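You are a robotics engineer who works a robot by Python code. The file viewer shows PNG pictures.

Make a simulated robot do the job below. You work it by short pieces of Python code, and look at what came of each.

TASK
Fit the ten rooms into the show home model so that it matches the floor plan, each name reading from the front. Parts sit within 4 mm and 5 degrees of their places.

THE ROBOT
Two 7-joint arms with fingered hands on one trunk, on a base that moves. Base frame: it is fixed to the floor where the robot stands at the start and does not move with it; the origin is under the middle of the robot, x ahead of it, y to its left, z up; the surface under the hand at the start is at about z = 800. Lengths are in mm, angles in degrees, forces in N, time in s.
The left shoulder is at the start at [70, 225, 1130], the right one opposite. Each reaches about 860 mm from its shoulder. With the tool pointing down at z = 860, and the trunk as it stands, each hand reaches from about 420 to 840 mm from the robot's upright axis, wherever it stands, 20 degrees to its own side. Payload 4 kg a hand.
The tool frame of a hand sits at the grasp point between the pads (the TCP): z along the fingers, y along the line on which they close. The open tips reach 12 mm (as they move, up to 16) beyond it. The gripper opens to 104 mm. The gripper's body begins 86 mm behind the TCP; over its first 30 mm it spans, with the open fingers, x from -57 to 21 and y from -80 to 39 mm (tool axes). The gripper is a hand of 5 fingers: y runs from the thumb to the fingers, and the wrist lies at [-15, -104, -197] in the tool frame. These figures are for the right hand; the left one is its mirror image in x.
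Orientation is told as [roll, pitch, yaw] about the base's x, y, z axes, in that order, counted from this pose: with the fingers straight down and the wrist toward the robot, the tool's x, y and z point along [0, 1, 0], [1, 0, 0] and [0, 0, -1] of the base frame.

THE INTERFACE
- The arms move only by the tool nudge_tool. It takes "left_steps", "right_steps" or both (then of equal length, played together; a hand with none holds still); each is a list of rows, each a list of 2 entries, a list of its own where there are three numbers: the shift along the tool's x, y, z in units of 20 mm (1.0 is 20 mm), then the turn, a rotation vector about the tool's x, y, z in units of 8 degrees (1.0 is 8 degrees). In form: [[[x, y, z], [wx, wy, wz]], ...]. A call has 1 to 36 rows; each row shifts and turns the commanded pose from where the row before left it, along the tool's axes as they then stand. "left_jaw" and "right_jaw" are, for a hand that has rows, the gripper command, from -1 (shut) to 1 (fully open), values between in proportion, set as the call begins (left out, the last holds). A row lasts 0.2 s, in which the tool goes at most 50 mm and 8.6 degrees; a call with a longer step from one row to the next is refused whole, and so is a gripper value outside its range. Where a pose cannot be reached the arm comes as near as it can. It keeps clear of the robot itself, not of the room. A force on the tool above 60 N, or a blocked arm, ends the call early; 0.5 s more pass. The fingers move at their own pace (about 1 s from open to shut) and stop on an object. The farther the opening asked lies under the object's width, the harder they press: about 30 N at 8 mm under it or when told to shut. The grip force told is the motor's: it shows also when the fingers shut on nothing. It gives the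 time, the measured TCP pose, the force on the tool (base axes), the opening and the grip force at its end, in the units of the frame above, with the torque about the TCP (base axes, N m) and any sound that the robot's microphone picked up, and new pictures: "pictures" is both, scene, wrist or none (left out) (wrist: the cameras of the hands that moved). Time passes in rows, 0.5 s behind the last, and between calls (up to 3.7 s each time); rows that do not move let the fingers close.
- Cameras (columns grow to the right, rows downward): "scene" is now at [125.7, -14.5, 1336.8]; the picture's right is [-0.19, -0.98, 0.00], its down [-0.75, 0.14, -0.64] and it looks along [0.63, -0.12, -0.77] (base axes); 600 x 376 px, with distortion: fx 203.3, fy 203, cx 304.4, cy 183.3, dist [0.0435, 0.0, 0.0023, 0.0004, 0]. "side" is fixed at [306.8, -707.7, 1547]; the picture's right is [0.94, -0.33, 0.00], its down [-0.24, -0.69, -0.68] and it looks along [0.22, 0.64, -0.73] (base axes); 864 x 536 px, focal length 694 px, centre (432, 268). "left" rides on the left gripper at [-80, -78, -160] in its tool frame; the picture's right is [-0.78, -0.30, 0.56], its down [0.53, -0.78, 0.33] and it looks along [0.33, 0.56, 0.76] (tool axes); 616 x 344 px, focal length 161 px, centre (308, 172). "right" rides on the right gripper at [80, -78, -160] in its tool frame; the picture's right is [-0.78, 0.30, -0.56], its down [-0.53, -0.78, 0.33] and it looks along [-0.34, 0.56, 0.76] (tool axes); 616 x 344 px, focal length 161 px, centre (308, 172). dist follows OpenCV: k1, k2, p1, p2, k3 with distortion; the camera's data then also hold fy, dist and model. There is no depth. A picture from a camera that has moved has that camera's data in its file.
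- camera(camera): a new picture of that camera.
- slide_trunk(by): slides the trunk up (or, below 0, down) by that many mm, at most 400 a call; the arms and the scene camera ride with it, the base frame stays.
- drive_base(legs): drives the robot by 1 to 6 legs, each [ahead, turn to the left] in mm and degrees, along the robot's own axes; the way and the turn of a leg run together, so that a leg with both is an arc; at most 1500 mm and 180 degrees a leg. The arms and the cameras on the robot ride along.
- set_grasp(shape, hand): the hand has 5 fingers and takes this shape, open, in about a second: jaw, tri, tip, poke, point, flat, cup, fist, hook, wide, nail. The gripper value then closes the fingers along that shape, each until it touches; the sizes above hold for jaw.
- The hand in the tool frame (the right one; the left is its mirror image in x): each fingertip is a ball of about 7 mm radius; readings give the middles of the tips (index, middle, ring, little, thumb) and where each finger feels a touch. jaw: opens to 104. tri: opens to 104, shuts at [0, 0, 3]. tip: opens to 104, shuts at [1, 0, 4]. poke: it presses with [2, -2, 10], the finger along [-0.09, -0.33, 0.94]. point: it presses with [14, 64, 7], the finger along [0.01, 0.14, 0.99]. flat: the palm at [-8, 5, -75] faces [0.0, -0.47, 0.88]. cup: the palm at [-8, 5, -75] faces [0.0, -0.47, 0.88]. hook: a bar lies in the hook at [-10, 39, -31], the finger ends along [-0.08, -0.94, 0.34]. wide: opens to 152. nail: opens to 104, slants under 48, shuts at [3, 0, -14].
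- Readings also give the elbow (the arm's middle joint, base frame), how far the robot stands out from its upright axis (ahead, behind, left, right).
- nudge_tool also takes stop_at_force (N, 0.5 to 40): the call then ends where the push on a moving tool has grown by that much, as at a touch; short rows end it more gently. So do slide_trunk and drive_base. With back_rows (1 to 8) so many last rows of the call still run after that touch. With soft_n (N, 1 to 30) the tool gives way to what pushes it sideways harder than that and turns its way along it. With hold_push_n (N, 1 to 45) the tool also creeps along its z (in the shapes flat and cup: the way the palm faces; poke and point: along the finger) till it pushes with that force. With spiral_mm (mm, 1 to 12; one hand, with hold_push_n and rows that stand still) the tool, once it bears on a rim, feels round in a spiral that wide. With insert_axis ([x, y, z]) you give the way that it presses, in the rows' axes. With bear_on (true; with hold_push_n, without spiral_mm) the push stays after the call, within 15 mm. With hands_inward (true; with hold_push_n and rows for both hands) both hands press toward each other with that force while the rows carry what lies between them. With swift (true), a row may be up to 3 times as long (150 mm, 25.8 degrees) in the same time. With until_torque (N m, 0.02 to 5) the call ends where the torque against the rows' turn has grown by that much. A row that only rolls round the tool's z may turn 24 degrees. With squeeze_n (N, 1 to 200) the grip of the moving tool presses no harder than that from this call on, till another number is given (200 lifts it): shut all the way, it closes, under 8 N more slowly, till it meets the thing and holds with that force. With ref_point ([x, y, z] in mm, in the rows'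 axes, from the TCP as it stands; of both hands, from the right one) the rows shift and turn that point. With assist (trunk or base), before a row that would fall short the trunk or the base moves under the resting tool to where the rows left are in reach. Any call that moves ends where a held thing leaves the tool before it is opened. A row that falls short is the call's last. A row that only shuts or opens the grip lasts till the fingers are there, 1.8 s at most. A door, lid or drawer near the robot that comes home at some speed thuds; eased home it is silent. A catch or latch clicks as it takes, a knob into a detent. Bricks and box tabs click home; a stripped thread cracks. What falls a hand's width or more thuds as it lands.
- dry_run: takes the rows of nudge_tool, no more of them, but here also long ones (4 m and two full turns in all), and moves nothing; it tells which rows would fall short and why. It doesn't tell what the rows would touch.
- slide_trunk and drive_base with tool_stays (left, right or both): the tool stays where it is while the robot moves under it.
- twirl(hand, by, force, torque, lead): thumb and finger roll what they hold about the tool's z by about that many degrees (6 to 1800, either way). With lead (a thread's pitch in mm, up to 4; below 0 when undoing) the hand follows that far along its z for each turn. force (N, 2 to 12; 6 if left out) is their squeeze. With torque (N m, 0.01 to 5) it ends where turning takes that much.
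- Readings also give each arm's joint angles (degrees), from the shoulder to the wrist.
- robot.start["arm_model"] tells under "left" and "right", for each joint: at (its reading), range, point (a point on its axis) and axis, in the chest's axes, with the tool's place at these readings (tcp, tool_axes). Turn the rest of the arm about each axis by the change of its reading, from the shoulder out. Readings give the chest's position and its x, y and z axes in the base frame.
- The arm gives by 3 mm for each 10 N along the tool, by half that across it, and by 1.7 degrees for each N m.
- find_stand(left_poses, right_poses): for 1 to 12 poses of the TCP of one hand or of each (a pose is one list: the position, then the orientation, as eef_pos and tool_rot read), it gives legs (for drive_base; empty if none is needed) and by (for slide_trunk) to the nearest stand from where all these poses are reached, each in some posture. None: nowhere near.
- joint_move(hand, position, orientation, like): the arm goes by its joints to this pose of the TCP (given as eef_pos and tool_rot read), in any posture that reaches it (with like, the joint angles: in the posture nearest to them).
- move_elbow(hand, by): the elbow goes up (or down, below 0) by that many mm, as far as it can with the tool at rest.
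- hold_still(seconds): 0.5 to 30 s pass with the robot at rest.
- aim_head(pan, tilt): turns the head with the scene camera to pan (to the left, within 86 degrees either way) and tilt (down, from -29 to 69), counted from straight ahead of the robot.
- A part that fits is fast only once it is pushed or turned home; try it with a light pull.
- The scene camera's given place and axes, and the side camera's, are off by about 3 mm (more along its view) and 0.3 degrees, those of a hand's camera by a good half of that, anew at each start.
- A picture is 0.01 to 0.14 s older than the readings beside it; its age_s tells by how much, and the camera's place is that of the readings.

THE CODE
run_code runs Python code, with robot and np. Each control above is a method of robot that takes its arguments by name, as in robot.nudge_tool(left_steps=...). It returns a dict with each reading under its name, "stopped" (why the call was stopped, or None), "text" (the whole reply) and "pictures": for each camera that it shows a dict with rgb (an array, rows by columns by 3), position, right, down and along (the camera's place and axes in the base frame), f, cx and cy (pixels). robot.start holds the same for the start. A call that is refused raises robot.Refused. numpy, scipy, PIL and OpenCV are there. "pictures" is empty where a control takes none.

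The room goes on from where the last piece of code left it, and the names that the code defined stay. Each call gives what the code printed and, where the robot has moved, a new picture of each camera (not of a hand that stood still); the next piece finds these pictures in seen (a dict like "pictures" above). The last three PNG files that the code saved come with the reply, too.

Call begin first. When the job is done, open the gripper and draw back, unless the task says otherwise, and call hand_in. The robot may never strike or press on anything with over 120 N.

Request:
begin()

```text
The code runs in /workdir/runs/start0.
t: 0.0
left_eef_pos: [539.3, 184.7, 1038.0]
left_tool_rot: [0.0, 0.1, 0.1]
left_ft_force: [0.3, -0.2, 0.2]
left_moment: [0.02, 0.0, 0.0]
left_grip_width: 103.9
left_grasp_force: 0.0
left_shape: jaw
left_fingertips: [[-6.0, 58.3, 2.8], [11.0, 59.2, 4.2], [27.8, 60.3, -0.2], [42.8, 56.8, -19.3], [0.2, -59.7, 1.7]]
left_joint angles: [62.0, 31.2, -31.5, 114.4, 43.3, -115.2, 43.4]
left_elbow: [331.8, 387.8, 1008.6]
right_eef_pos: [514.1, -217.9, 1110.4]
right_tool_rot: [0.0, 0.0, 0.1]
right_ft_force: [-0.1, -0.3, 0.5]
right_moment: [0.02, -0.02, 0.0]
right_grip_width: 103.6
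right_grasp_force: 0.0
right_shape: jaw
right_fingertips: [[6.0, 58.6, 3.3], [-11.3, 58.7, 4.5], [-28.1, 58.8, 0.0], [-43.6, 57.0, -19.4], [0.0, -58.7, 3.0]]
right_joint angles: [88.3, 49.2, -52.7, 113.7, 69.8, -104.6, 53.8]
right_elbow: [296.0, -463.0, 1134.1]
trunk travel left (down, up): [-625.0, 315.0]
robot x, y, heading: [-2.7, -0.2, 0.1]
stands out: [616.0, 270.0, 463.0, 543.0]
chest position: [-0.1, 0.0, 1129.8]
chest axes: [[1.0, 0.0, -0.0002], [0.0, 1.0, 0.0], [0.0002, 0.0, 1.0]]
head pan, tilt: [-10.8, 50.2]
at 0 s; pictures: scene, right, left, side
```

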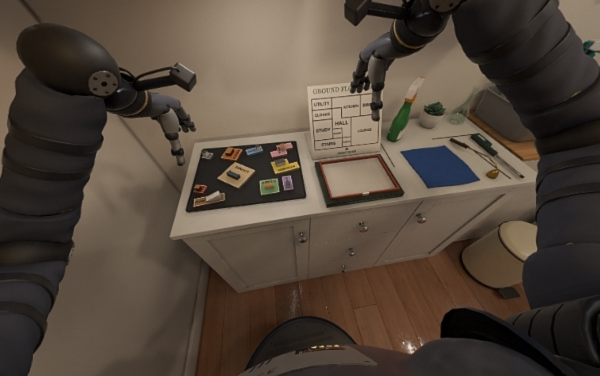

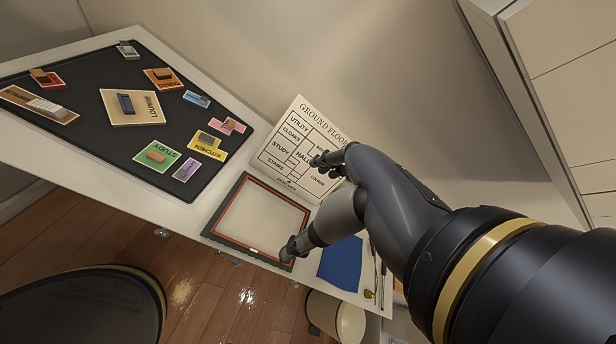

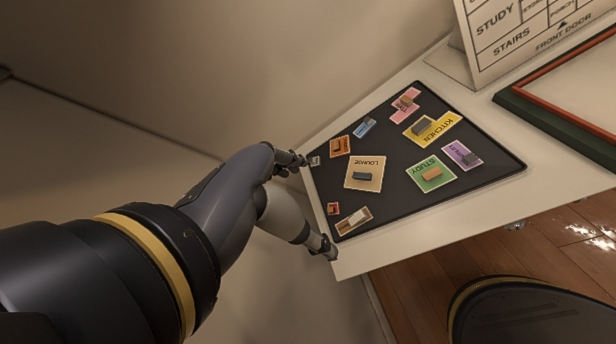

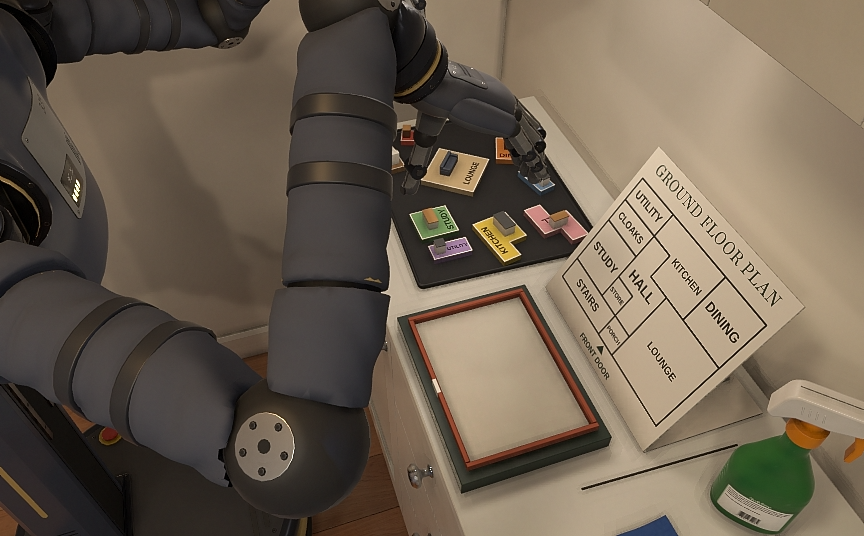

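```python
import os, time
from PIL import Image
import cv2
print(os.getcwd(), os.listdir('.'))
s=robot.start
print(s.keys())
for k,v in s['pictures'].items():
    print(k,{a:(b if a!='rgb' else b.shape) for a,b in v.items()})
print(s['arm_model'])
def up(img,box,f,name):
    x0,y0,x1,y1=box
    im=Image.fromarray(img[y0:y1,x0:x1]).resize((int((x1-x0)*f),int((y1-y0)*f)),Image.LANCZOS)
    im.save(name)
up(s['pictures']['side']['rgb'],(380,100,820,510),3,'a.png')
up(s['pictures']['scene']['rgb'],(170,70,420,240),5,'b.png')
```

```text
/workdir/runs/start0 ['now.json', '.link', '.new', '.mark', '.shown', 'printed.txt', 'pics']
dict_keys(['stopped', 'text', 't', 'left_eef_pos', 'left_tool_rot', 'left_ft_force', 'left_moment', 'left_grip_width', 'left_grasp_force', 'left_shape', 'left_fingertips', 'left_joint angles', 'left_elbow', 'right_eef_pos', 'right_tool_rot', 'right_ft_force', 'right_moment', 'right_grip_width', 'right_grasp_force', 'right_shape', 'right_fingertips', 'right_joint angles', 'right_elbow', 'trunk travel left (down, up)', 'robot x, y, heading', 'stands out', 'chest position', 'chest axes', 'head pan, tilt', 'pictures', 'arm_model'])
scene {'position': array([ 125.7,  -14.5, 1336.8]), 'right': array([-0.1882, -0.9821,  0.    ]), 'down': array([-0.7543,  0.1446, -0.6404]), 'along': array([ 0.629 , -0.1206, -0.768 ]), 'f': 203.3, 'cx': 304.4, 'cy': 183.3, 'fy': 203.0, 'dist': array([0.0435, 0.    , 0.0023, 0.0004, 0.    ]), 'model': 'radial', 'age_s': 0.045, 'rgb': (376, 600, 3)}
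right {'position': array([ 436.1, -136.3, 1272.5]), 'right': array([ 0.2963, -0.7764,  0.5562]), 'down': array([-0.7777, -0.5341, -0.3314]), 'along': array([ 0.5543, -0.3344, -0.7622]), 'f': 160.6, 'cx': 308.0, 'cy': 172.0, 'age_s': 0.035, 'rgb': (344, 616, 3)}
left {'position': array([ 462.6,  106.1, 1198.2]), 'right': array([-0.2965, -0.7761, -0.5567]), 'down': array([-0.7782,  0.5342, -0.3302]), 'along': array([ 0.5536,  0.3353, -0.7623]), 'f': 160.6, 'cx': 308.0, 'cy': 172.0, 'age_s': 0.029, 'rgb': (344, 616, 3)}
side {'position': array([ 306.8, -707.7, 1547. ]), 'right': array([ 0.944 , -0.3299,  0.    ]), 'down': array([-0.2415, -0.6912, -0.6811]), 'along': array([ 0.2247,  0.643 , -0.7322]), 'f': 694.4, 'cx': 432.0, 'cy': 268.0, 'age_s': 0.046, 'rgb': (536, 864, 3)}
{'left': {'at': [61.97, 31.16, -31.53, 114.37, 43.28, -115.17, 43.36], 'range': [[-66.0, 170.0], [-23.0, 147.0], [-147.0, 147.0], [2.0, 144.0], [-164.0, 164.0], [-115.0, 115.0], [-172.0, 172.0]], 'point': [[69.8, 155.0, 0.1], [69.8, 225.0, 0.1], [144.6, 276.3, -39.7], [331.9, 386.8, -120.1], [377.7, 331.0, -49.3], [434.8, 200.0, 105.8], [467.8, 200.0, 61.8]], 'axis': [[0.0, -1.0, 0.0], [0.4698, 0.0, 0.8828], [-0.7554, -0.5175, 0.402], [0.1437, -0.7294, -0.6689], [-0.2706, 0.6212, -0.7355], [-0.548, -0.7275, -0.4128], [-0.6013, -0.0004, 0.799]], 'slides': [False, False, False, False, False, False, False], 'tcp': [539.1, 185.1, -91.6], 'tool_axes': [[-0.0008, 1.0, -0.0001], [1.0, 0.0008, -0.0007], [-0.0007, -0.0001, -1.0]]}, 'right': {'at': [88.27, 49.23, -52.67, 113.7, 69.78, -104.63, 53.78], 'range': [[-66.0, 170.0], [-23.0, 147.0], [-147.0, 147.0], [2.0, 144.0], [-164.0, 164.0], [-115.0, 115.0], [-172.0, 172.0]], 'point': [[69.8, -155.0, 0.1], [69.8, -225.0, 0.1], [134.4, -300.0, -1.9], [297.6, -464.5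, 5.4], [344.8, -396.9, 63.9], [409.2, -232.4, 179.1], [442.3, -232.4, 135.1]], 'axis': [[0.0, -1.0, 0.0], [-0.03, 0.0, -0.9995], [0.6527, -0.7574, -0.0196], [-0.4352, -0.3959, 0.8086], [0.3055, 0.7799, 0.5463], [0.6443, -0.5917, 0.4845], [0.6012, 0.0004, -0.7991]], 'slides': [False, False, False, False, False, False, False], 'tcp': [513.5, -217.3, -18.2], 'tool_axes': [[0.0006, 1.0, 0.0009], [1.0, -0.0006, -0.0008], [-0.0008, 0.0009, -1.0]]}}
at 0 s; pictures: a.png, b.png
```

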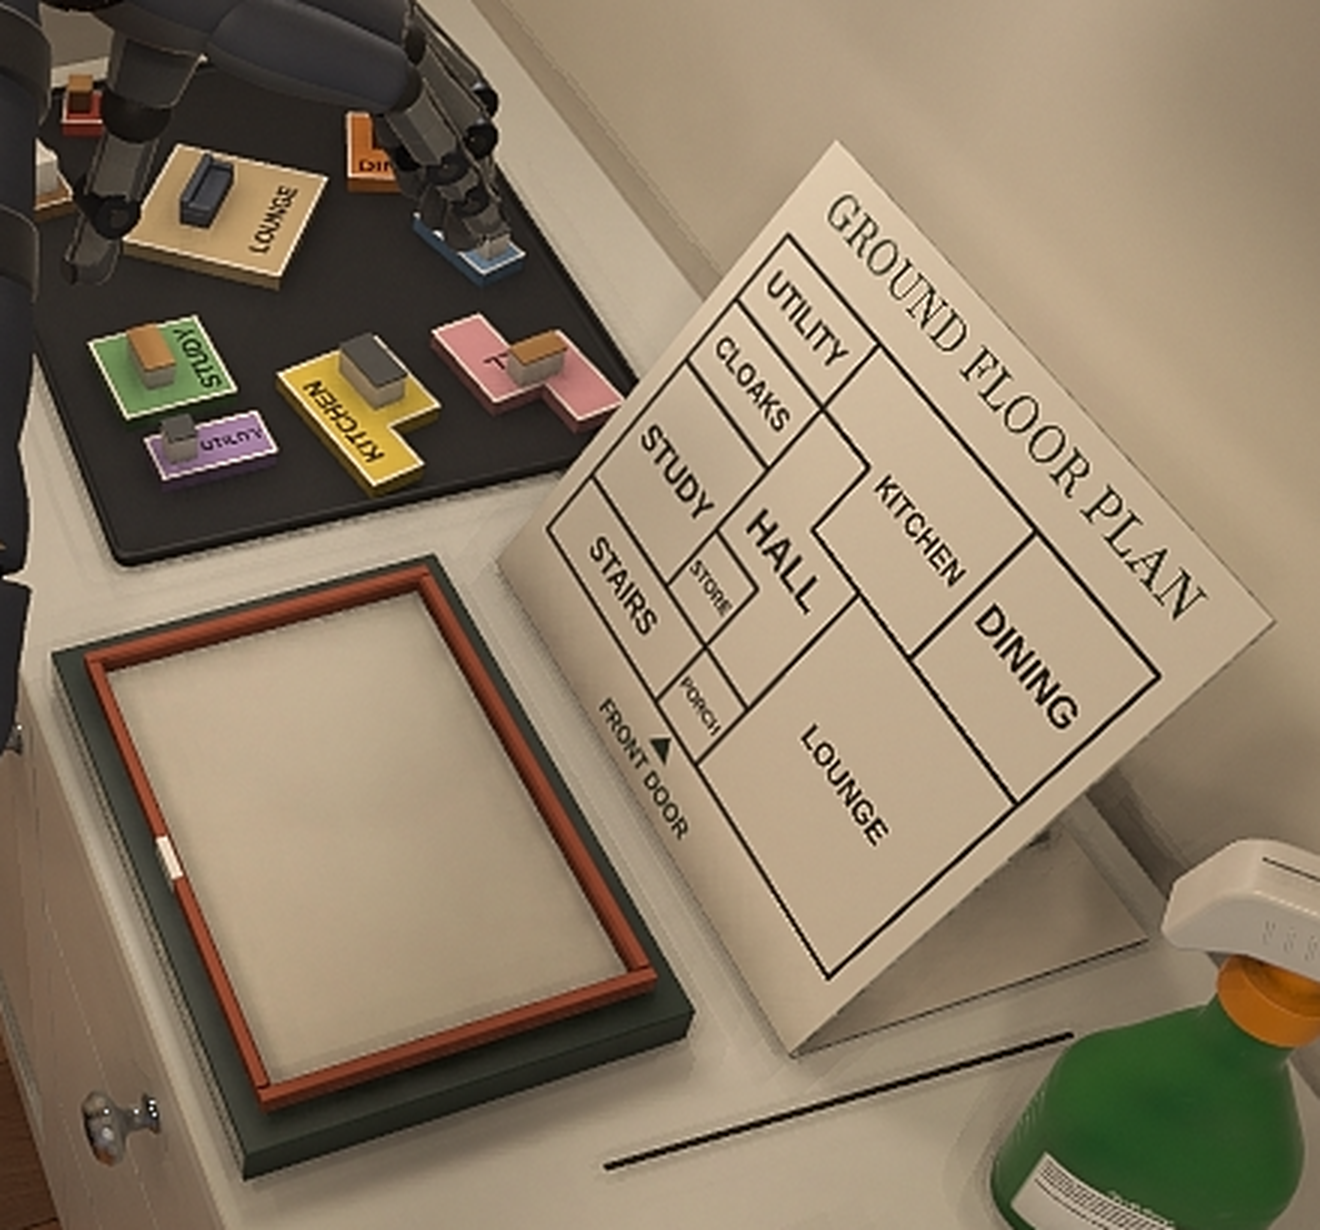

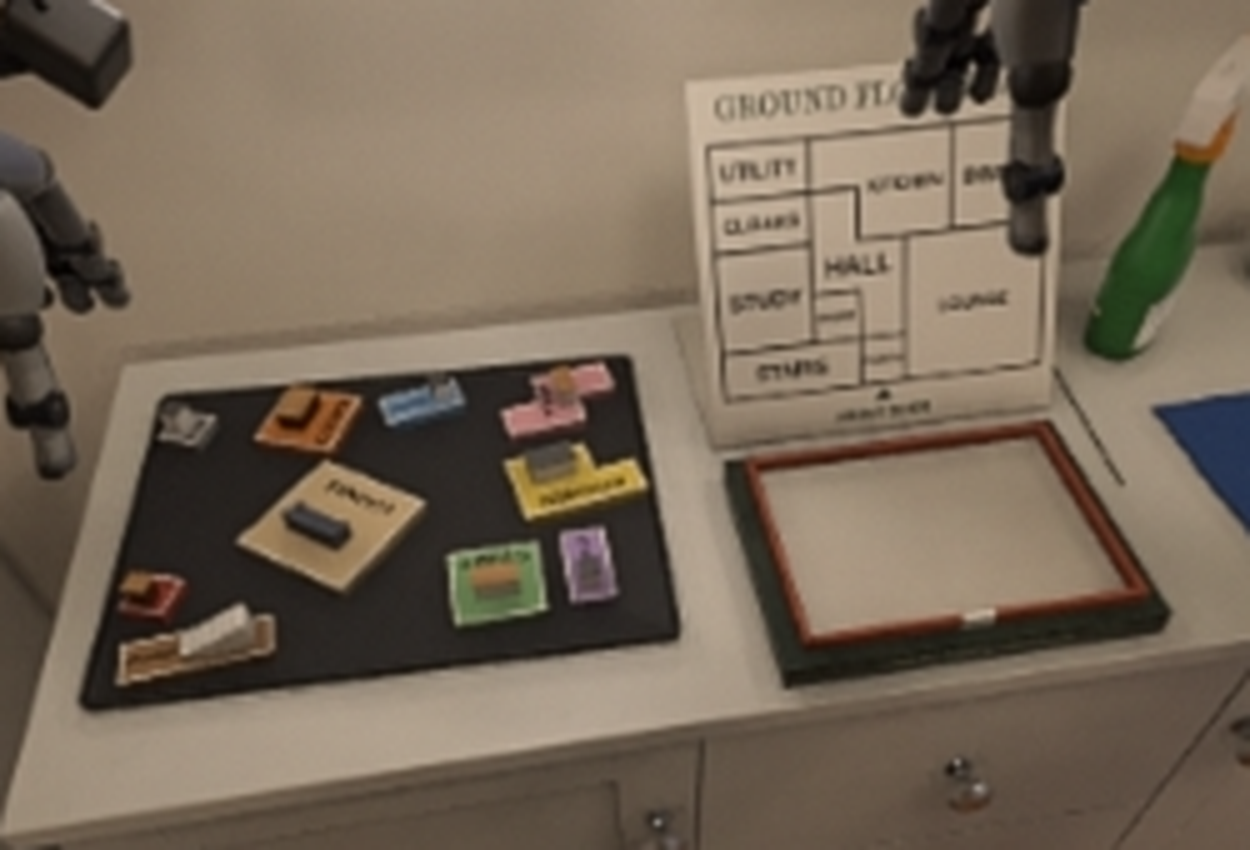

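```python
lib = r'''
import numpy as np, cv2, pickle
from PIL import Image, ImageDraw
from scipy.spatial.transform import Rotation as Rot
from scipy.optimize import least_squares
def camR(c): return np.array([c['right'],c['down'],c['along']],float)
def proj(c,P):
    P=np.asarray(P,float); q=(P-c['position'])@camR(c).T
    x=q[...,0]/q[...,2]; y=q[...,1]/q[...,2]
    if 'dist' in c and c['dist'] is not None:
        k1,k2,p1,p2,k3=c['dist']; r2=x*x+y*y; d=1+k1*r2+k2*r2**2+k3*r2**3
        x,y=x*d+2*p1*x*y+p2*(r2+2*x*x), y*d+p1*(r2+2*y*y)+2*p2*x*y
    return np.stack([c['f']*x+c['cx'],c.get('fy',c['f'])*y+c['cy']],-1)
def ray(c,uv):
    uv=np.asarray(uv,float)
    x0=(uv[...,0]-c['cx'])/c['f']; y0=(uv[...,1]-c['cy'])/c.get('fy',c['f'])
    x,y=x0.copy(),y0.copy()
    if 'dist' in c and c['dist'] is not None:
        k1,k2,p1,p2,k3=c['dist']
        for i in range(30):
            r2=x*x+y*y; d=1+k1*r2+k2*r2**2+k3*r2**3
            x,y=(x0-2*p1*x*y-p2*(r2+2*x*x))/d,(y0-p1*(r2+2*y*y)-2*p2*x*y)/d
    d=np.stack([x,y,np.ones_like(x)],-1)@np.linalg.inv(camR(c)).T
    return d/np.linalg.norm(d,axis=-1,keepdims=True)
def hit(c,uv,z):
    d=ray(c,uv); t=(z-c['position'][2])/d[...,2]
    return c['position']+d*t[...,None]
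def tri(obs):
    A=np.zeros((3,3)); b=np.zeros(3)
    for c,uv in obs:
        d=ray(c,uv); M=np.eye(3)-np.outer(d,d); A+=M; b+=M@c['position']
    P=np.linalg.solve(A,b)
    return P,[np.round(proj(c,P)-uv,1) for c,uv in obs]
def ortho(c,z,x0,x1,y0,y1,s=2.0,grid=0,name=None):
    # up = +x, right = -y
    H=int((x1-x0)*s); W=int((y1-y0)*s)
    X,Y=np.meshgrid(x1-(np.arange(H)+.5)/s,y1-(np.arange(W)+.5)/s,indexing='ij')
    P=np.stack([X,Y,np.full_like(X,z)],-1)
    uv=proj(c,P).astype(np.float32)
    im=cv2.remap(c['rgb'],uv[...,0],uv[...,1],cv2.INTER_CUBIC)
    im[((P-c['position'])@c['along'])<=0]=0
    if grid:
        im=Image.fromarray(im); d=ImageDraw.Draw(im,'RGBA')
        for x in np.arange(np.ceil(x0/grid)*grid,x1,grid):
            d.line([(0,(x1-x)*s),(W,(x1-x)*s)],fill=(0,255,255,70)); d.text((2,(x1-x)*s),str(int(x)),fill=(0,255,255,255))
        for y in np.arange(np.ceil(y0/grid)*grid,y1,grid):
            d.line([((y1-y)*s,0),((y1-y)*s,H)],fill=(0,255,255,70)); d.text(((y1-y)*s+2,2),str(int(y)),fill=(0,255,255,255))
        im=np.array(im)
    if name: Image.fromarray(im).save(name)
    return im
def up(img,box,f,name=None):
    x0,y0,x1,y1=[int(round(b)) for b in box]
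    im=Image.fromarray(img).crop((x0,y0,x1,y1)).resize((int((x1-x0)*f),int((y1-y0)*f)),Image.BICUBIC)
    if name: im.save(name)
    return np.array(im)
R0=np.array([[0,1,0],[1,0,0],[0,0,-1.]]).T
def toolR(rpy): return Rot.from_euler('xyz',rpy,degrees=True).as_matrix()@R0
def toolrpy(R): return Rot.from_matrix(R@R0.T).as_euler('xyz',degrees=True)
'''
open('lib.py','w').write(lib); exec(lib)
P0=robot.start['pictures']
sd,sc=P0['side'],P0['scene']
f=lambda u,v:(380+u/3-.5+.17,100+v/3-.5+.17)
g=lambda u,v:(170+u/5-.4,70+v/5-.4)
for n,a,b in [('frame FL',(85,657),(805,643)),('frame BL',(428,567),(745,460)),('frame BR',(655,970),(1047,421)),('frame FR',(262,1097),(1150,589)),('lounge',(328,177),(427,500)),('lounge',(178,145),(238,540)),('study',(198,316),(538,540)),('study',(87,341),(455,626)),('kit',(277,375),(528,519))]:
    print(n,tri([(sd,np.array(f(*a))),(sc,np.array(g(*b)))]))
ortho(sd,810,380,820,-400,380,1.7,50,'a.png')
ortho(P0['left'],810,380,820,-400,380,1.7,50,'b.png')
ortho(P0['right'],810,380,820,-400,380,1.7,50,'c.png')
```

```text
frame FL (array([ 464.40586556, -159.43157827,  836.22732651]), [array([-0.5,  0.6]), array([-0.2, -0.3])])
frame BL (array([ 627.15351671, -160.86316598,  835.2137035 ]), [array([-0.7,  1. ]), array([-0.2, -0.4])])
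frame BR (array([ 621.04760648, -381.71674204,  840.44221934]), [array([-1.4,  1.7]), array([-0.4, -0.6])])
frame FR (array([ 461.90655423, -379.46524199,  839.65184988]), [array([-0.3,  0.3]), array([-0.1, -0.1])])
lounge (array([656.53647909,  70.39739673, 847.26878846]), [array([-10.3,  16.6]), array([-4., -8.])])
lounge (array([632.10501167, 189.26569515, 819.17715902]), [array([-0.4,  0.9]), array([-0.3, -0.4])])
study (array([566.34046789,  -6.28002291, 863.51000842]), [array([-4.3,  6.6]), array([-1.7, -3.2])])
study (array([532.15082309,  50.12339625, 818.95160457]), [array([-0.8,  1.3]), array([-0.4, -0.6])])
kit (array([615.97644569,  -4.35322276, 817.93557844]), [array([-0.6,  1.1]), array([-0.3, -0.5])])
at 0 s; pictures: a.png, b.png, c.png
```

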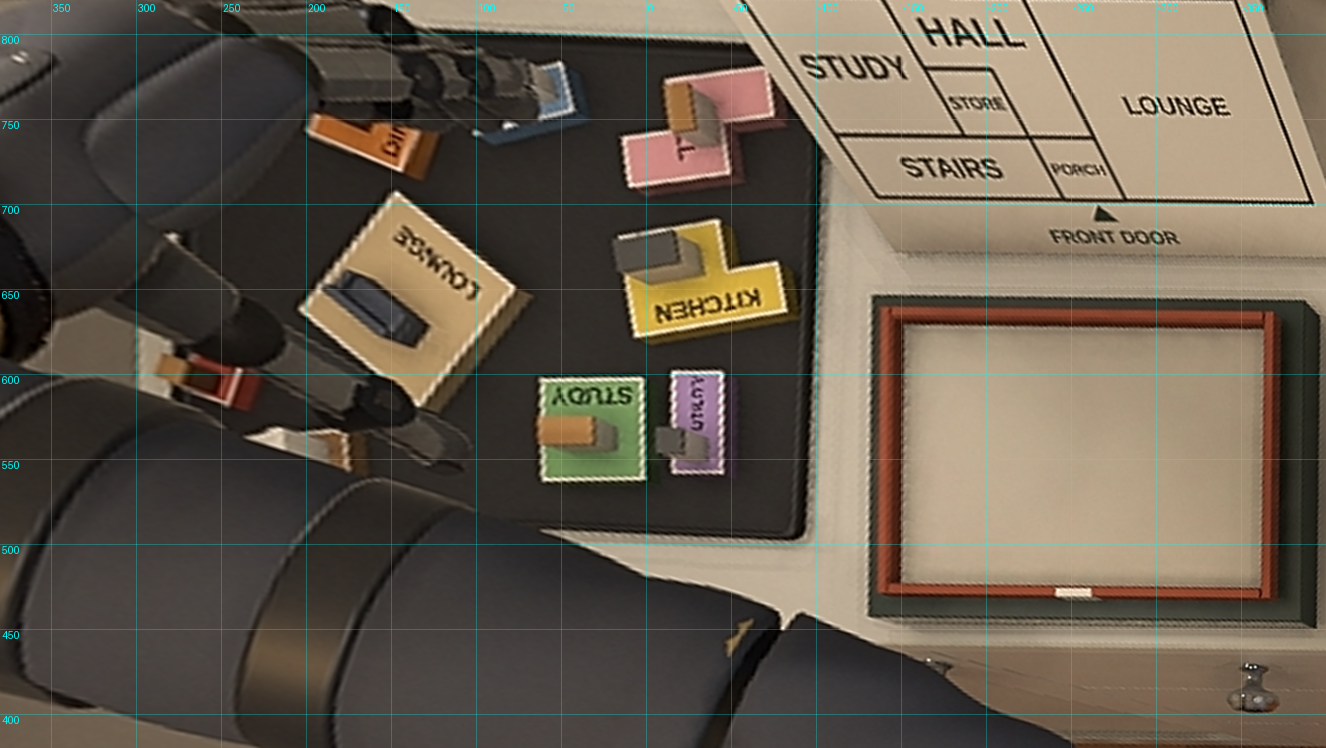

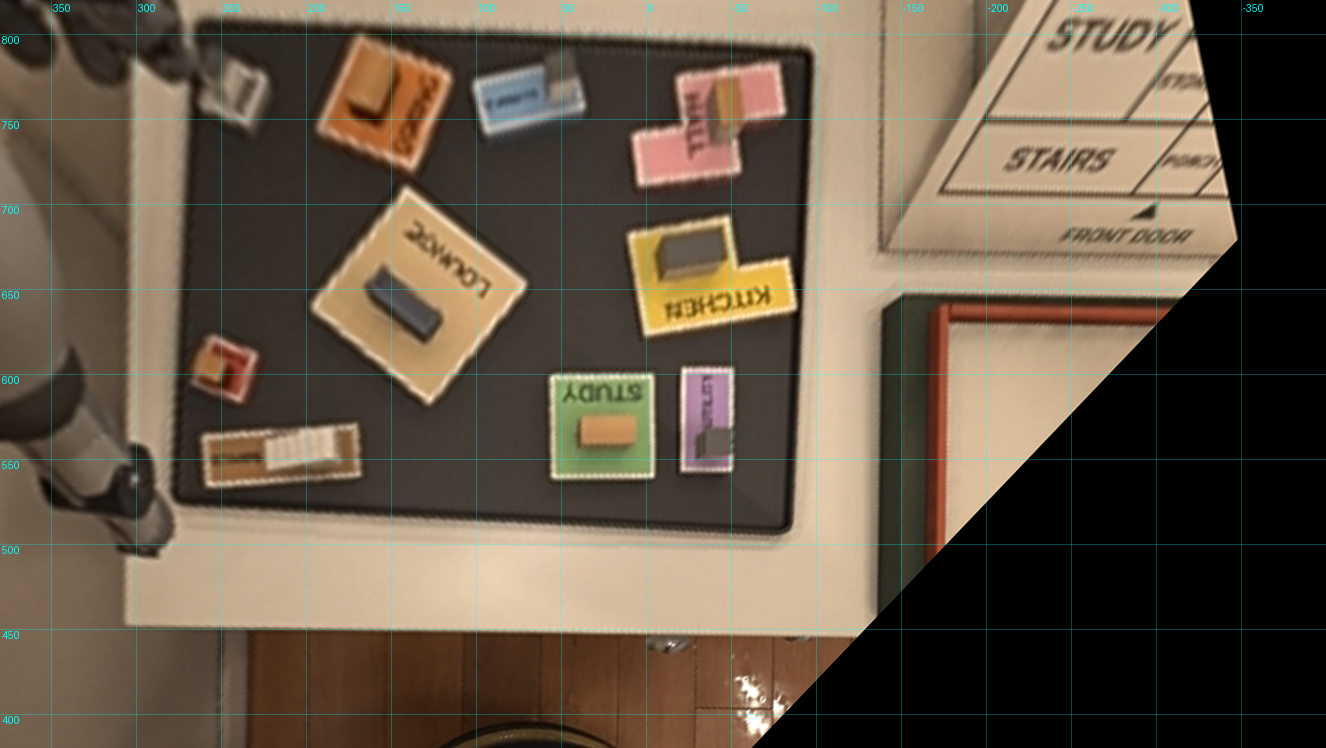

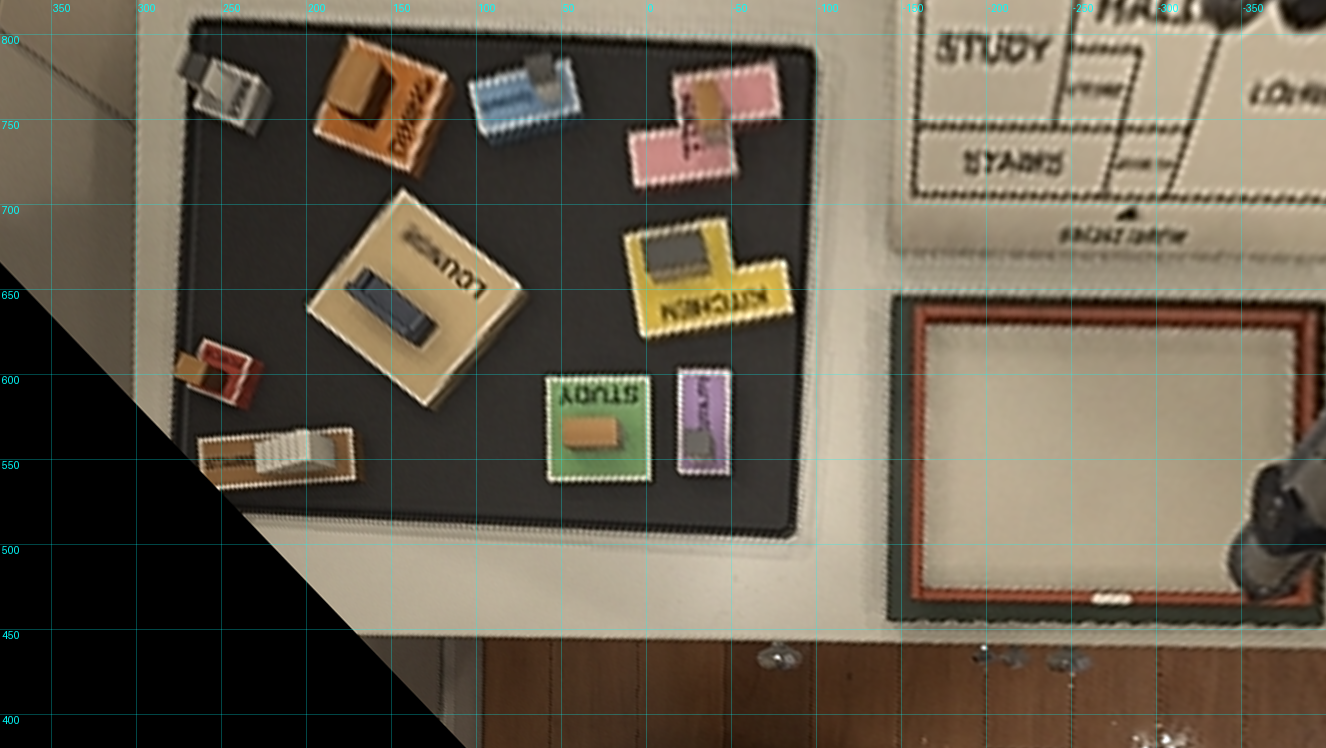

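```python
lib2 = r'''
ST={'r':robot.start}
LOG=[]
def upd(r):
    if 'left_eef_pos' in r or 'right_eef_pos' in r:
        d=dict(ST['r']); d.update(r); ST['r']=d
    if r.get('stopped'): print('STOPPED:',r['stopped'])
    return r
def pose(h):
    r=ST['r']; return np.array(r[h+'_eef_pos'],float),toolR(r[h+'_tool_rot'])
def Ryaw(y,pitch=0,roll=0): return toolR([roll,pitch,y])
def mkrows(p0,R0_,wps,step=30,astep=7):
    rows=[]; p=np.array(p0,float); R=R0_.copy()
    for p1,R1 in wps:
        p1=np.array(p1,float)
        if R1 is None: R1=R
        rv=Rot.from_matrix(R.T@R1).as_rotvec(degrees=True)
        n=int(max(1,np.ceil(np.linalg.norm(p1-p)/step),np.ceil(np.linalg.norm(rv)/astep)))
        dp=(p1-p)/n
        for i in range(n):
            rows.append([list(map(float,R.T@dp/20)),list(map(float,rv/n/8))])
            R=R@Rot.from_rotvec(rv/n,degrees=True).as_matrix()
        p=p1
    return rows
Z=[[0,0,0],[0,0,0]]
def nud(h,rows,jaw=None,**k):
    a={h+'_steps':rows}
    if jaw is not None: a[h+'_jaw']=float(jaw)
    return upd(robot.nudge_tool(**a,**k))
def go(h,wps,step=30,astep=7,jaw=None,**k):
    p,R=pose(h); rows=mkrows(p,R,wps,step,astep)
    for i in range(0,len(rows),36):
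        r=nud(h,rows[i:i+36],jaw,**k)
        if r.get('stopped'): break
    return r
def dry(h,wps,step=200,astep=30):
    p,R=pose(h); rows=mkrows(p,R,wps,step,astep)
    return robot.dry_run(**{h+'_steps':rows})
def st(h):
    r=ST['r']
    print(h,'pos',r[h+'_eef_pos'],'rot',r[h+'_tool_rot'],'F',r[h+'_ft_force'],'w',r[h+'_grip_width'],'gf',r[h+'_grasp_force'],'q',r[h+'_joint angles'],'elb',r[h+'_elbow'])
def cam(n):
    r=robot.camera(camera=n); upd(r); return r['pictures'][n]
'''
open('lib2.py','w').write(lib2); exec(lib2)
np.set_printoptions(precision=2,suppress=True,linewidth=160)
for sh in ['tri','nail','tip']:
    r=upd(robot.set_grasp(shape=sh,hand='right')); print(sh,r['right_fingertips'])
    for j in [-0.3,-0.7]:
        r=nud('right',[Z]*4,jaw=j); print(j,r['right_grip_width'],r['right_fingertips'])
print(r['text'])
```

```text
tri [[8.7, 57.7, 3.2], [-9.0, 59.1, 4.6], [-25.0, -7.5, -51.1], [-35.6, -8.6, -56.4], [0.0, -58.7, 3.0]]
-0.3 37.1 [[10.1, 24.5, 3.5], [-8.8, 25.6, 3.2], [-24.8, -6.7, -54.9], [-36.9, -7.3, -62.8], [0.5, -26.6, 3.8]]
-0.7 16.0 [[8.7, 14.4, 3.6], [-9.3, 15.0, 3.8], [-24.8, -6.7, -54.9], [-36.1, -8.1, -61.7], [0.4, -15.9, 3.0]]
nail [[1.5, 57.0, 3.6], [-8.8, -3.9, -43.3], [-24.8, -6.7, -54.9], [-36.1, -8.1, -61.7], [0.3, -57.6, 2.0]]
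-0.3 36.3 [[2.0, 24.8, -15.2], [-9.2, -3.1, -46.7], [-25.1, -7.2, -56.3], [-37.0, -8.2, -62.3], [0.3, -25.9, -14.9]]
-0.7 15.8 [[3.4, 14.8, -14.0], [-9.2, -3.1, -46.7], [-25.1, -7.2, -56.3], [-37.0, -8.2, -62.3], [3.4, -16.4, -15.8]]
tip [[-0.6, 57.0, 3.4], [-9.2, -3.1, -46.7], [-25.1, -7.2, -56.3], [-37.0, -8.2, -62.3], [1.6, -57.8, 2.0]]
-0.3 35.6 [[0.1, 26.1, 4.1], [-9.2, -3.1, -46.7], [-24.7, -7.2, -54.8], [-36.1, -7.8, -62.1], [0.2, -26.4, 3.5]]
-0.7 16.6 [[1.6, 14.3, 4.4], [-9.2, -3.1, -46.7], [-25.3, -7.3, -55.8], [-36.9, -8.0, -62.9], [-0.3, -15.4, 3.1]]
t: 14.3
left_eef_pos: [539.3, 184.7, 1038.0]
left_tool_rot: [0.0, 0.1, 0.1]
left_ft_force: [1.0, 0.5, 0.1]
left_mean force: [0.12, -0.08, -0.07]
left_moment: [-0.01, -0.03, -0.01]
left_grip_width: 103.9
left_grasp_force: 0.0
left_shape: jaw
left_fingertips: [[-6.0, 58.3, 2.8], [11.0, 59.2, 4.2], [27.8, 60.3, -0.2], [42.8, 56.8, -19.3], [0.2, -59.7, 1.7]]
left_joint angles: [62.0, 31.2, -31.5, 114.4, 43.3, -115.2, 43.4]
left_elbow: [331.8, 387.8, 1008.6]
right_eef_pos: [514.1, -217.9, 1110.5]
right_tool_rot: [0.0, 0.0, 0.1]
right_ft_force: [0.6, -0.1, -0.8]
right_mean force: [-0.06, -0.08, 0.28]
right_moment: [-0.02, 0.01, -0.07]
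right_grip_width: 16.6
right_grasp_force: 0.1
right_shape: tip
right_fingertips: [[1.6, 14.3, 4.4], [-9.2, -3.1, -46.7], [-25.3, -7.3, -55.8], [-36.9, -8.0, -62.9], [-0.3, -15.4, 3.1]]
right_joint angles: [88.3, 49.2, -52.7, 113.7, 69.8, -104.6, 53.8]
right_elbow: [296.0, -463.0, 1134.1]
right joints allow a turn about the tool's z of: [140.0, -160.0]
trunk travel left (down, up): [-625.0, 315.0]
robot x, y, heading: [-2.7, -0.2, 0.1]
stands out: [616.0, 270.0, 463.0, 543.0]
chest position: [-0.1, 0.0, 1129.8]
chest axes: [[1.0, 0.0, -0.0002], [0.0, 1.0, 0.0], [0.0002, 0.0, 1.0]]
head pan, tilt: [-10.8, 50.2]
at 14 s; pictures: scene, right, side
```

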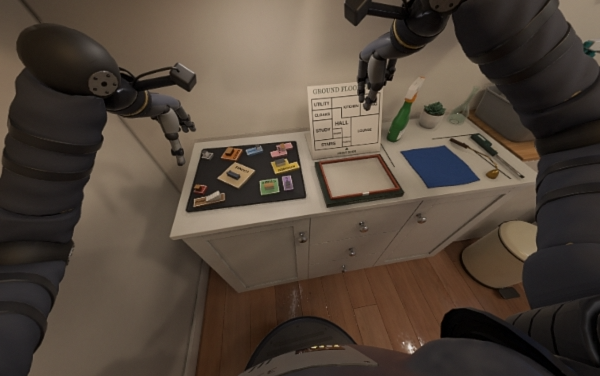

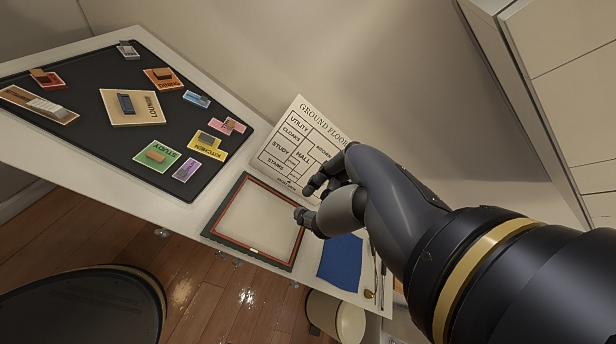

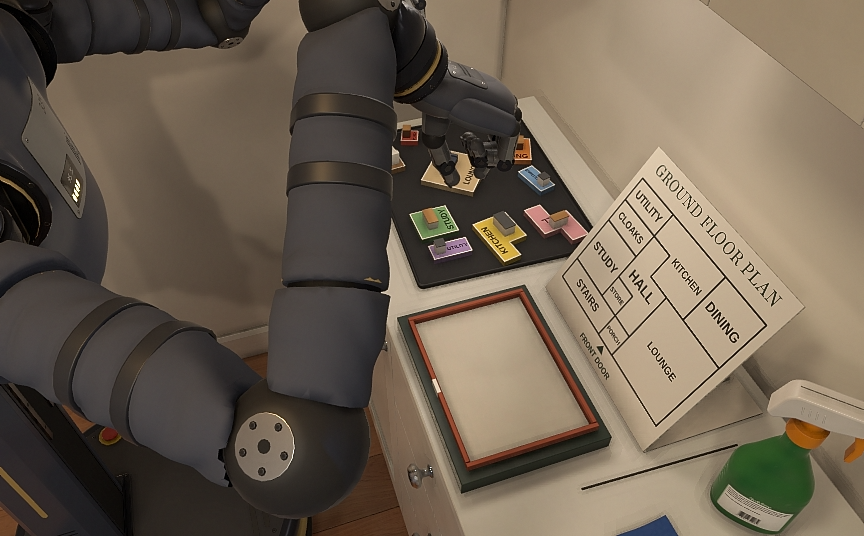

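```python
lib3 = r'''
AM=robot.start['arm_model']
def fk(h,q,chest=None,full=False):
    m=AM[h]; R=np.eye(3); t=np.zeros(3); pts=[]; axs=[]
    for i in range(7):
        a=np.array(m['axis'][i]); a=a/np.linalg.norm(a); p=np.array(m['point'][i])
        pts.append(R@p+t); axs.append(R@a)
        Ri=Rot.from_rotvec(a*np.radians(q[i]-m['at'][i])).as_matrix()
        t=R@(p-Ri@p)+t; R=R@Ri
    p=R@np.array(m['tcp'])+t; Rt=R@np.array(m['tool_axes']).T
    if chest is None: chest=(np.array(ST['r']['chest position']),np.array(ST['r']['chest axes']).T)
    cp,cR=chest
    if full: return cR@p+cp,cR@Rt,np.array(pts)@cR.T+cp,np.array(axs)@cR.T
    return cR@p+cp,cR@Rt
def ik(h,p,R,q0,chest=None,margin=3,it=60):
    rg=np.array(AM[h]['range']); lo=rg[:,0]+margin; hi=rg[:,1]-margin
    q=np.clip(np.array(q0,float),lo,hi)
    for k in range(it):
        pp,RR,pts,axs=fk(h,q,chest,True)
        e=np.r_[(p-pp)/200,Rot.from_matrix(R@RR.T).as_rotvec()]
        if np.linalg.norm(e)<2e-3: return q,True
        J=np.r_[np.cross(axs,pp-pts).T/200,axs.T]
        w=np.ones(7)
        for _ in range(3):
            Jw=J*w; dq=np.degrees(Jw.T@np.linalg.solve(Jw@Jw.T+1e-3*np.eye(6),e))
            bad=((q<=lo+1e-6)&(dq<0))|((q>=hi-1e-6)&(dq>0))
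            if not bad.any(): break
            w[bad]=0
        dq*=min(1,20/max(1e-9,np.abs(dq).max())); q=np.clip(q+dq,lo,hi)
    return q,False
'''
open('lib3.py','w').write(lib3); exec(lib3)
def yawrange(h,p,chest):
    q0=ST['r'][h+'_joint angles']
    q0,ok=ik(h,np.array(p,float),Ryaw(30 if h=='right' else -30),q0,chest)
    out=[ok]
    for sg in (1,-1):
        q=q0.copy(); y=30 if h=='right' else -30
        while abs(y)<260:
            q2,ok=ik(h,np.array(p,float),Ryaw(y+sg*10),q,chest)
            if not ok: break
            q=q2;y+=sg*10
        out.append(y)
    return out
for cz in (1130,1250):
  ch=(np.array([0,0,cz]),np.eye(3))
  for h in ('left','right'):
    for p in [(550,-170,850),(550,-350,850),(570,0,830),(760,-40,830),(640,140,830),(760,240,830),(570,240,830)]:
        print(cz,h,p,yawrange(h,p,ch))
```

```text
1130 left (550, -170, 850) [True, 20, -120]
1130 left (550, -350, 850) [False, -30, -30]
1130 left (570, 0, 830) [True, 50, -150]
1130 left (760, -40, 830) [False, -30, -30]
1130 left (640, 140, 830) [True, 90, -110]
1130 left (760, 240, 830) [True, 60, -40]
1130 left (570, 240, 830) [True, 120, -190]
1130 right (550, -170, 850) [True, 210, -120]
1130 right (550, -350, 850) [True, 180, -140]
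1130 right (570, 0, 830) [True, 150, -110]
1130 right (760, -40, 830) [True, 40, -30]
1130 right (640, 140, 830) [True, 80, -20]
1130 right (760, 240, 830) [False, 30, 30]
1130 right (570, 240, 830) [True, 80, 20]
1250 left (550, -170, 850) [True, 20, -100]
1250 left (550, -350, 850) [False, -30, -30]
1250 left (570, 0, 830) [True, 90, -130]
1250 left (760, -40, 830) [False, -30, -30]
1250 left (640, 140, 830) [True, 90, -90]
1250 left (760, 240, 830) [False, -30, -30]
1250 left (570, 240, 830) [True, 170, -150]
1250 right (550, -170, 850) [True, 200, -120]
1250 right (550, -350, 850) [True, 170, -150]
1250 right (570, 0, 830) [True, 130, -90]
1250 right (760, -40, 830) [False, 30, 30]
1250 right (640, 140, 830) [True, 60, 0]
1250 right (760, 240, 830) [False, 30, 30]
1250 right (570, 240, 830) [False, 30, 30]
at 14 s; pictures: none, as the robot has not moved
```

```python
upd(robot.set_grasp(shape='tip',hand='left'))
print(dry('left',[((640,230,920),Ryaw(0))])['text'][:400])
print(dry('right',[((560,-330,940),Ryaw(0))])['text'][:400])
r=go('left',[((640,230,920),Ryaw(0))],jaw=-0.7); st('left')
r=go('right',[((560,-330,940),Ryaw(0))]); st('right')
V={}
V['L1']=cam('left'); V['R1']=cam('right')
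ortho(V['L1'],815,500,820,-110,290,3.2,0,'a.png')
ortho(V['R1'],830,430,680,-420,-120,4,0,'b.png')
```

```text
every row is in reach
left fingertips at the last pose, as now bent (base frame): [[698.0, 230.0, 917.0], [636.0, 239.0, 966.0], [633.0, 255.0, 973.0], [631.0, 266.0, 977.0], [581.0, 230.0, 918.0]]
every row is in reach
right fingertips at the last pose, as now bent (base frame): [[573.0, -328.0, 937.0], [555.0, -338.0, 988.0], [552.0, -354.0, 997.0], [551.0, -366.0, 1003.0], [544.0, -329.0, 938.0]]
left pos [638.8, 229.4, 919.2] rot [0.0, 0.2, 0.1] F [0.2, 0.1, 0.2] w 18.1 gf 2.1 q [55.2, 35.7, -39.8, 94.2, 39.0, -86.9, 34.2] elb [304.9, 404.5, 985.8]
right pos [557.7, -328.4, 940.3] rot [-0.1, 0.0, 0.1] F [0.4, -0.5, 0.3] w 16.7 gf 0.1 q [62.8, 66.5, -55.3, 109.9, 59.7, -73.6, 40.4] elb [208.3, -520.5, 1070.5]
at 19 s; pictures: scene, right, left, side, a.png, b.png
```

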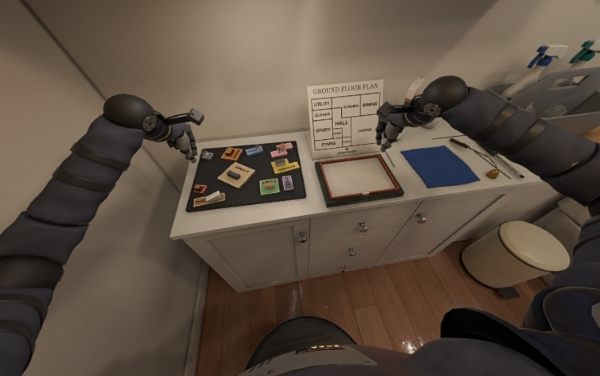

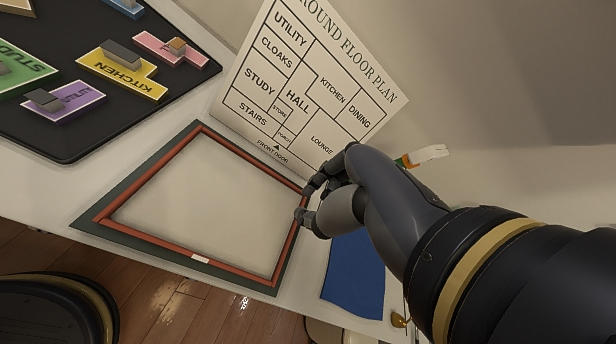

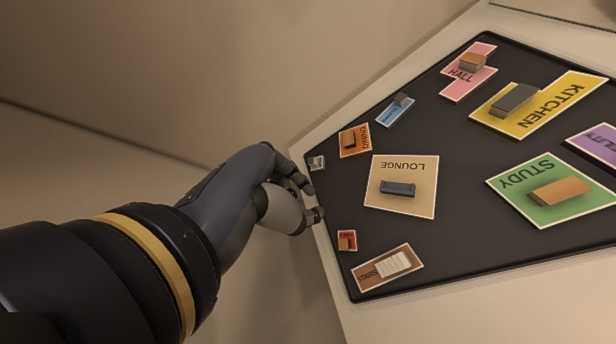

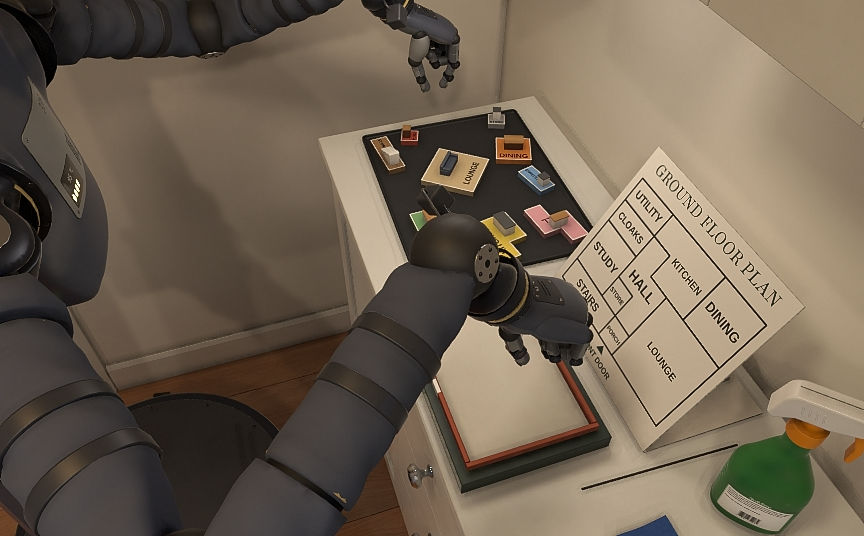

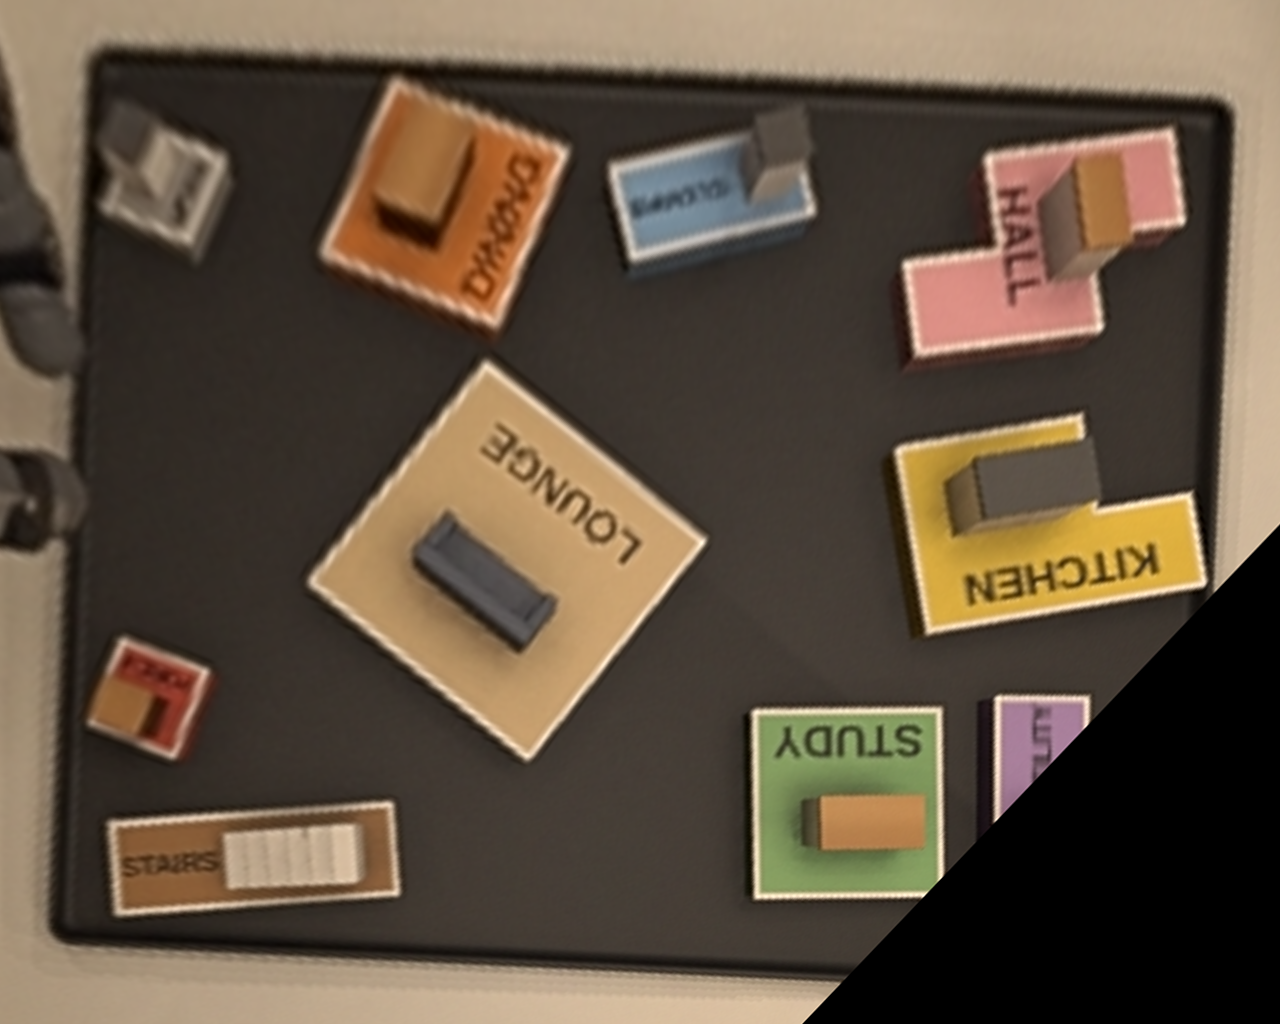

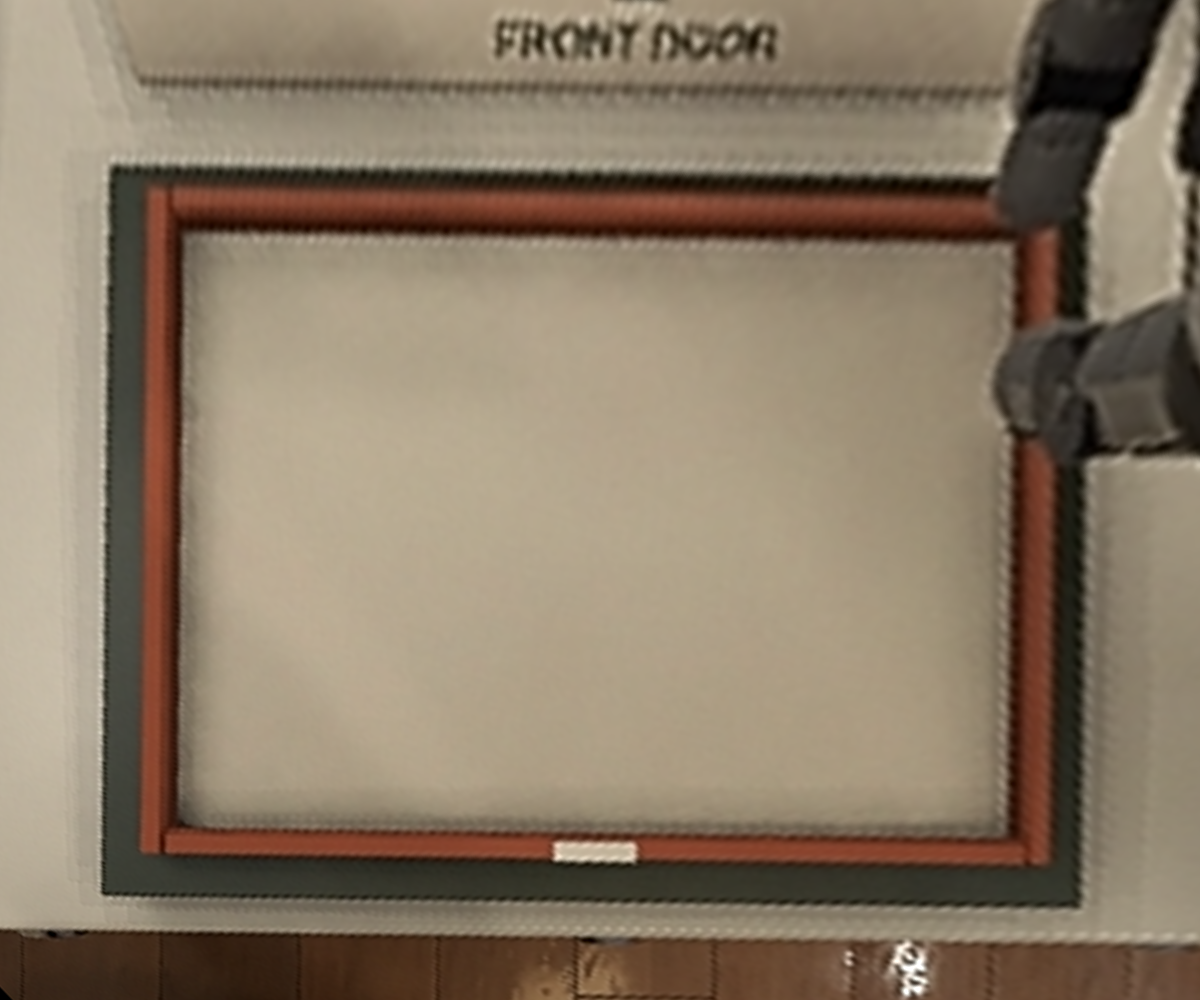

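```python
sc=seen['scene']; sd=seen['side']
print('stand TL',tri([(sd,np.array([659.,147])),(sc,np.array([307.,86])),(P0['right'],np.array([299.,93]))]))
print('stand TR',tri([(sd,np.array([804.,307])),(sc,np.array([384.,80])),(V['R1'],np.array([410.,101]))]))
print('stand BL',tri([(sd,np.array([546.,288])),(sc,np.array([312.,160])),(V['R1'],np.array([208.,112]))]))
print('stand BR',hit(sd,np.array([644.,451]),800))
print('bottle nozzle',tri([(sd,np.array([775.,400])),(sc,np.array([420.,80]))]))
print('bottle base',hit(sd,np.array([755.,500]),830))
print('counter back-left',hit(sd,np.array([535.,96]),800),hit(sc,np.array([195.,142]),800))
print('wall floor left',hit(sd,np.array([200.,360]),0),hit(sd,np.array([340.,325]),0))
print('base front', [hit(sc,np.array([300.,317]),z) for z in (100,200,300)], [hit(P0['left'],np.array([520.,274]),z) for z in (100,200,300)])
up(sd['rgb'],(350,90,620,290),5,'a.png');
```

```text
stand TL (array([ 796.73, -149.27, 1023.75]), [array([-0.3,  0.5]), array([-0.7, -0.6]), array([0.3, 1.1])])
stand TR (array([ 790.75, -418.62, 1023.8 ]), [array([-1.6,  1.6]), array([-0.2, -1.3]), array([-0.9,  1.2])])
stand BL (array([ 674.2 , -146.22,  804.77]), [array([-0.3,  0.2]), array([-0.7, -1. ]), array([-0. ,  2.3])])
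stand BR [ 674.91 -412.64  800.  ]
bottle nozzle (array([ 699.07, -495.16, 1040.24]), [array([  6.8, -11.4]), array([1.6, 3.4])])
bottle base [ 742.44 -514.51  830.  ]
counter back-left [869.66 306.82 800.  ] [865.69 298.43 800.  ]
wall floor left [ 75.97 536.79   0.  ] [463.43 528.85   0.  ]
base front [array([279.84, -21.24, 100.  ]), array([267.36, -20.68, 200.  ]), array([254.88, -20.11, 300.  ])] [array([ 248.97, -118.94,  100.  ]), array([268.42, -98.45, 200.  ]), array([287.87, -77.96, 300.  ])]
at 19 s; pictures: a.png
```

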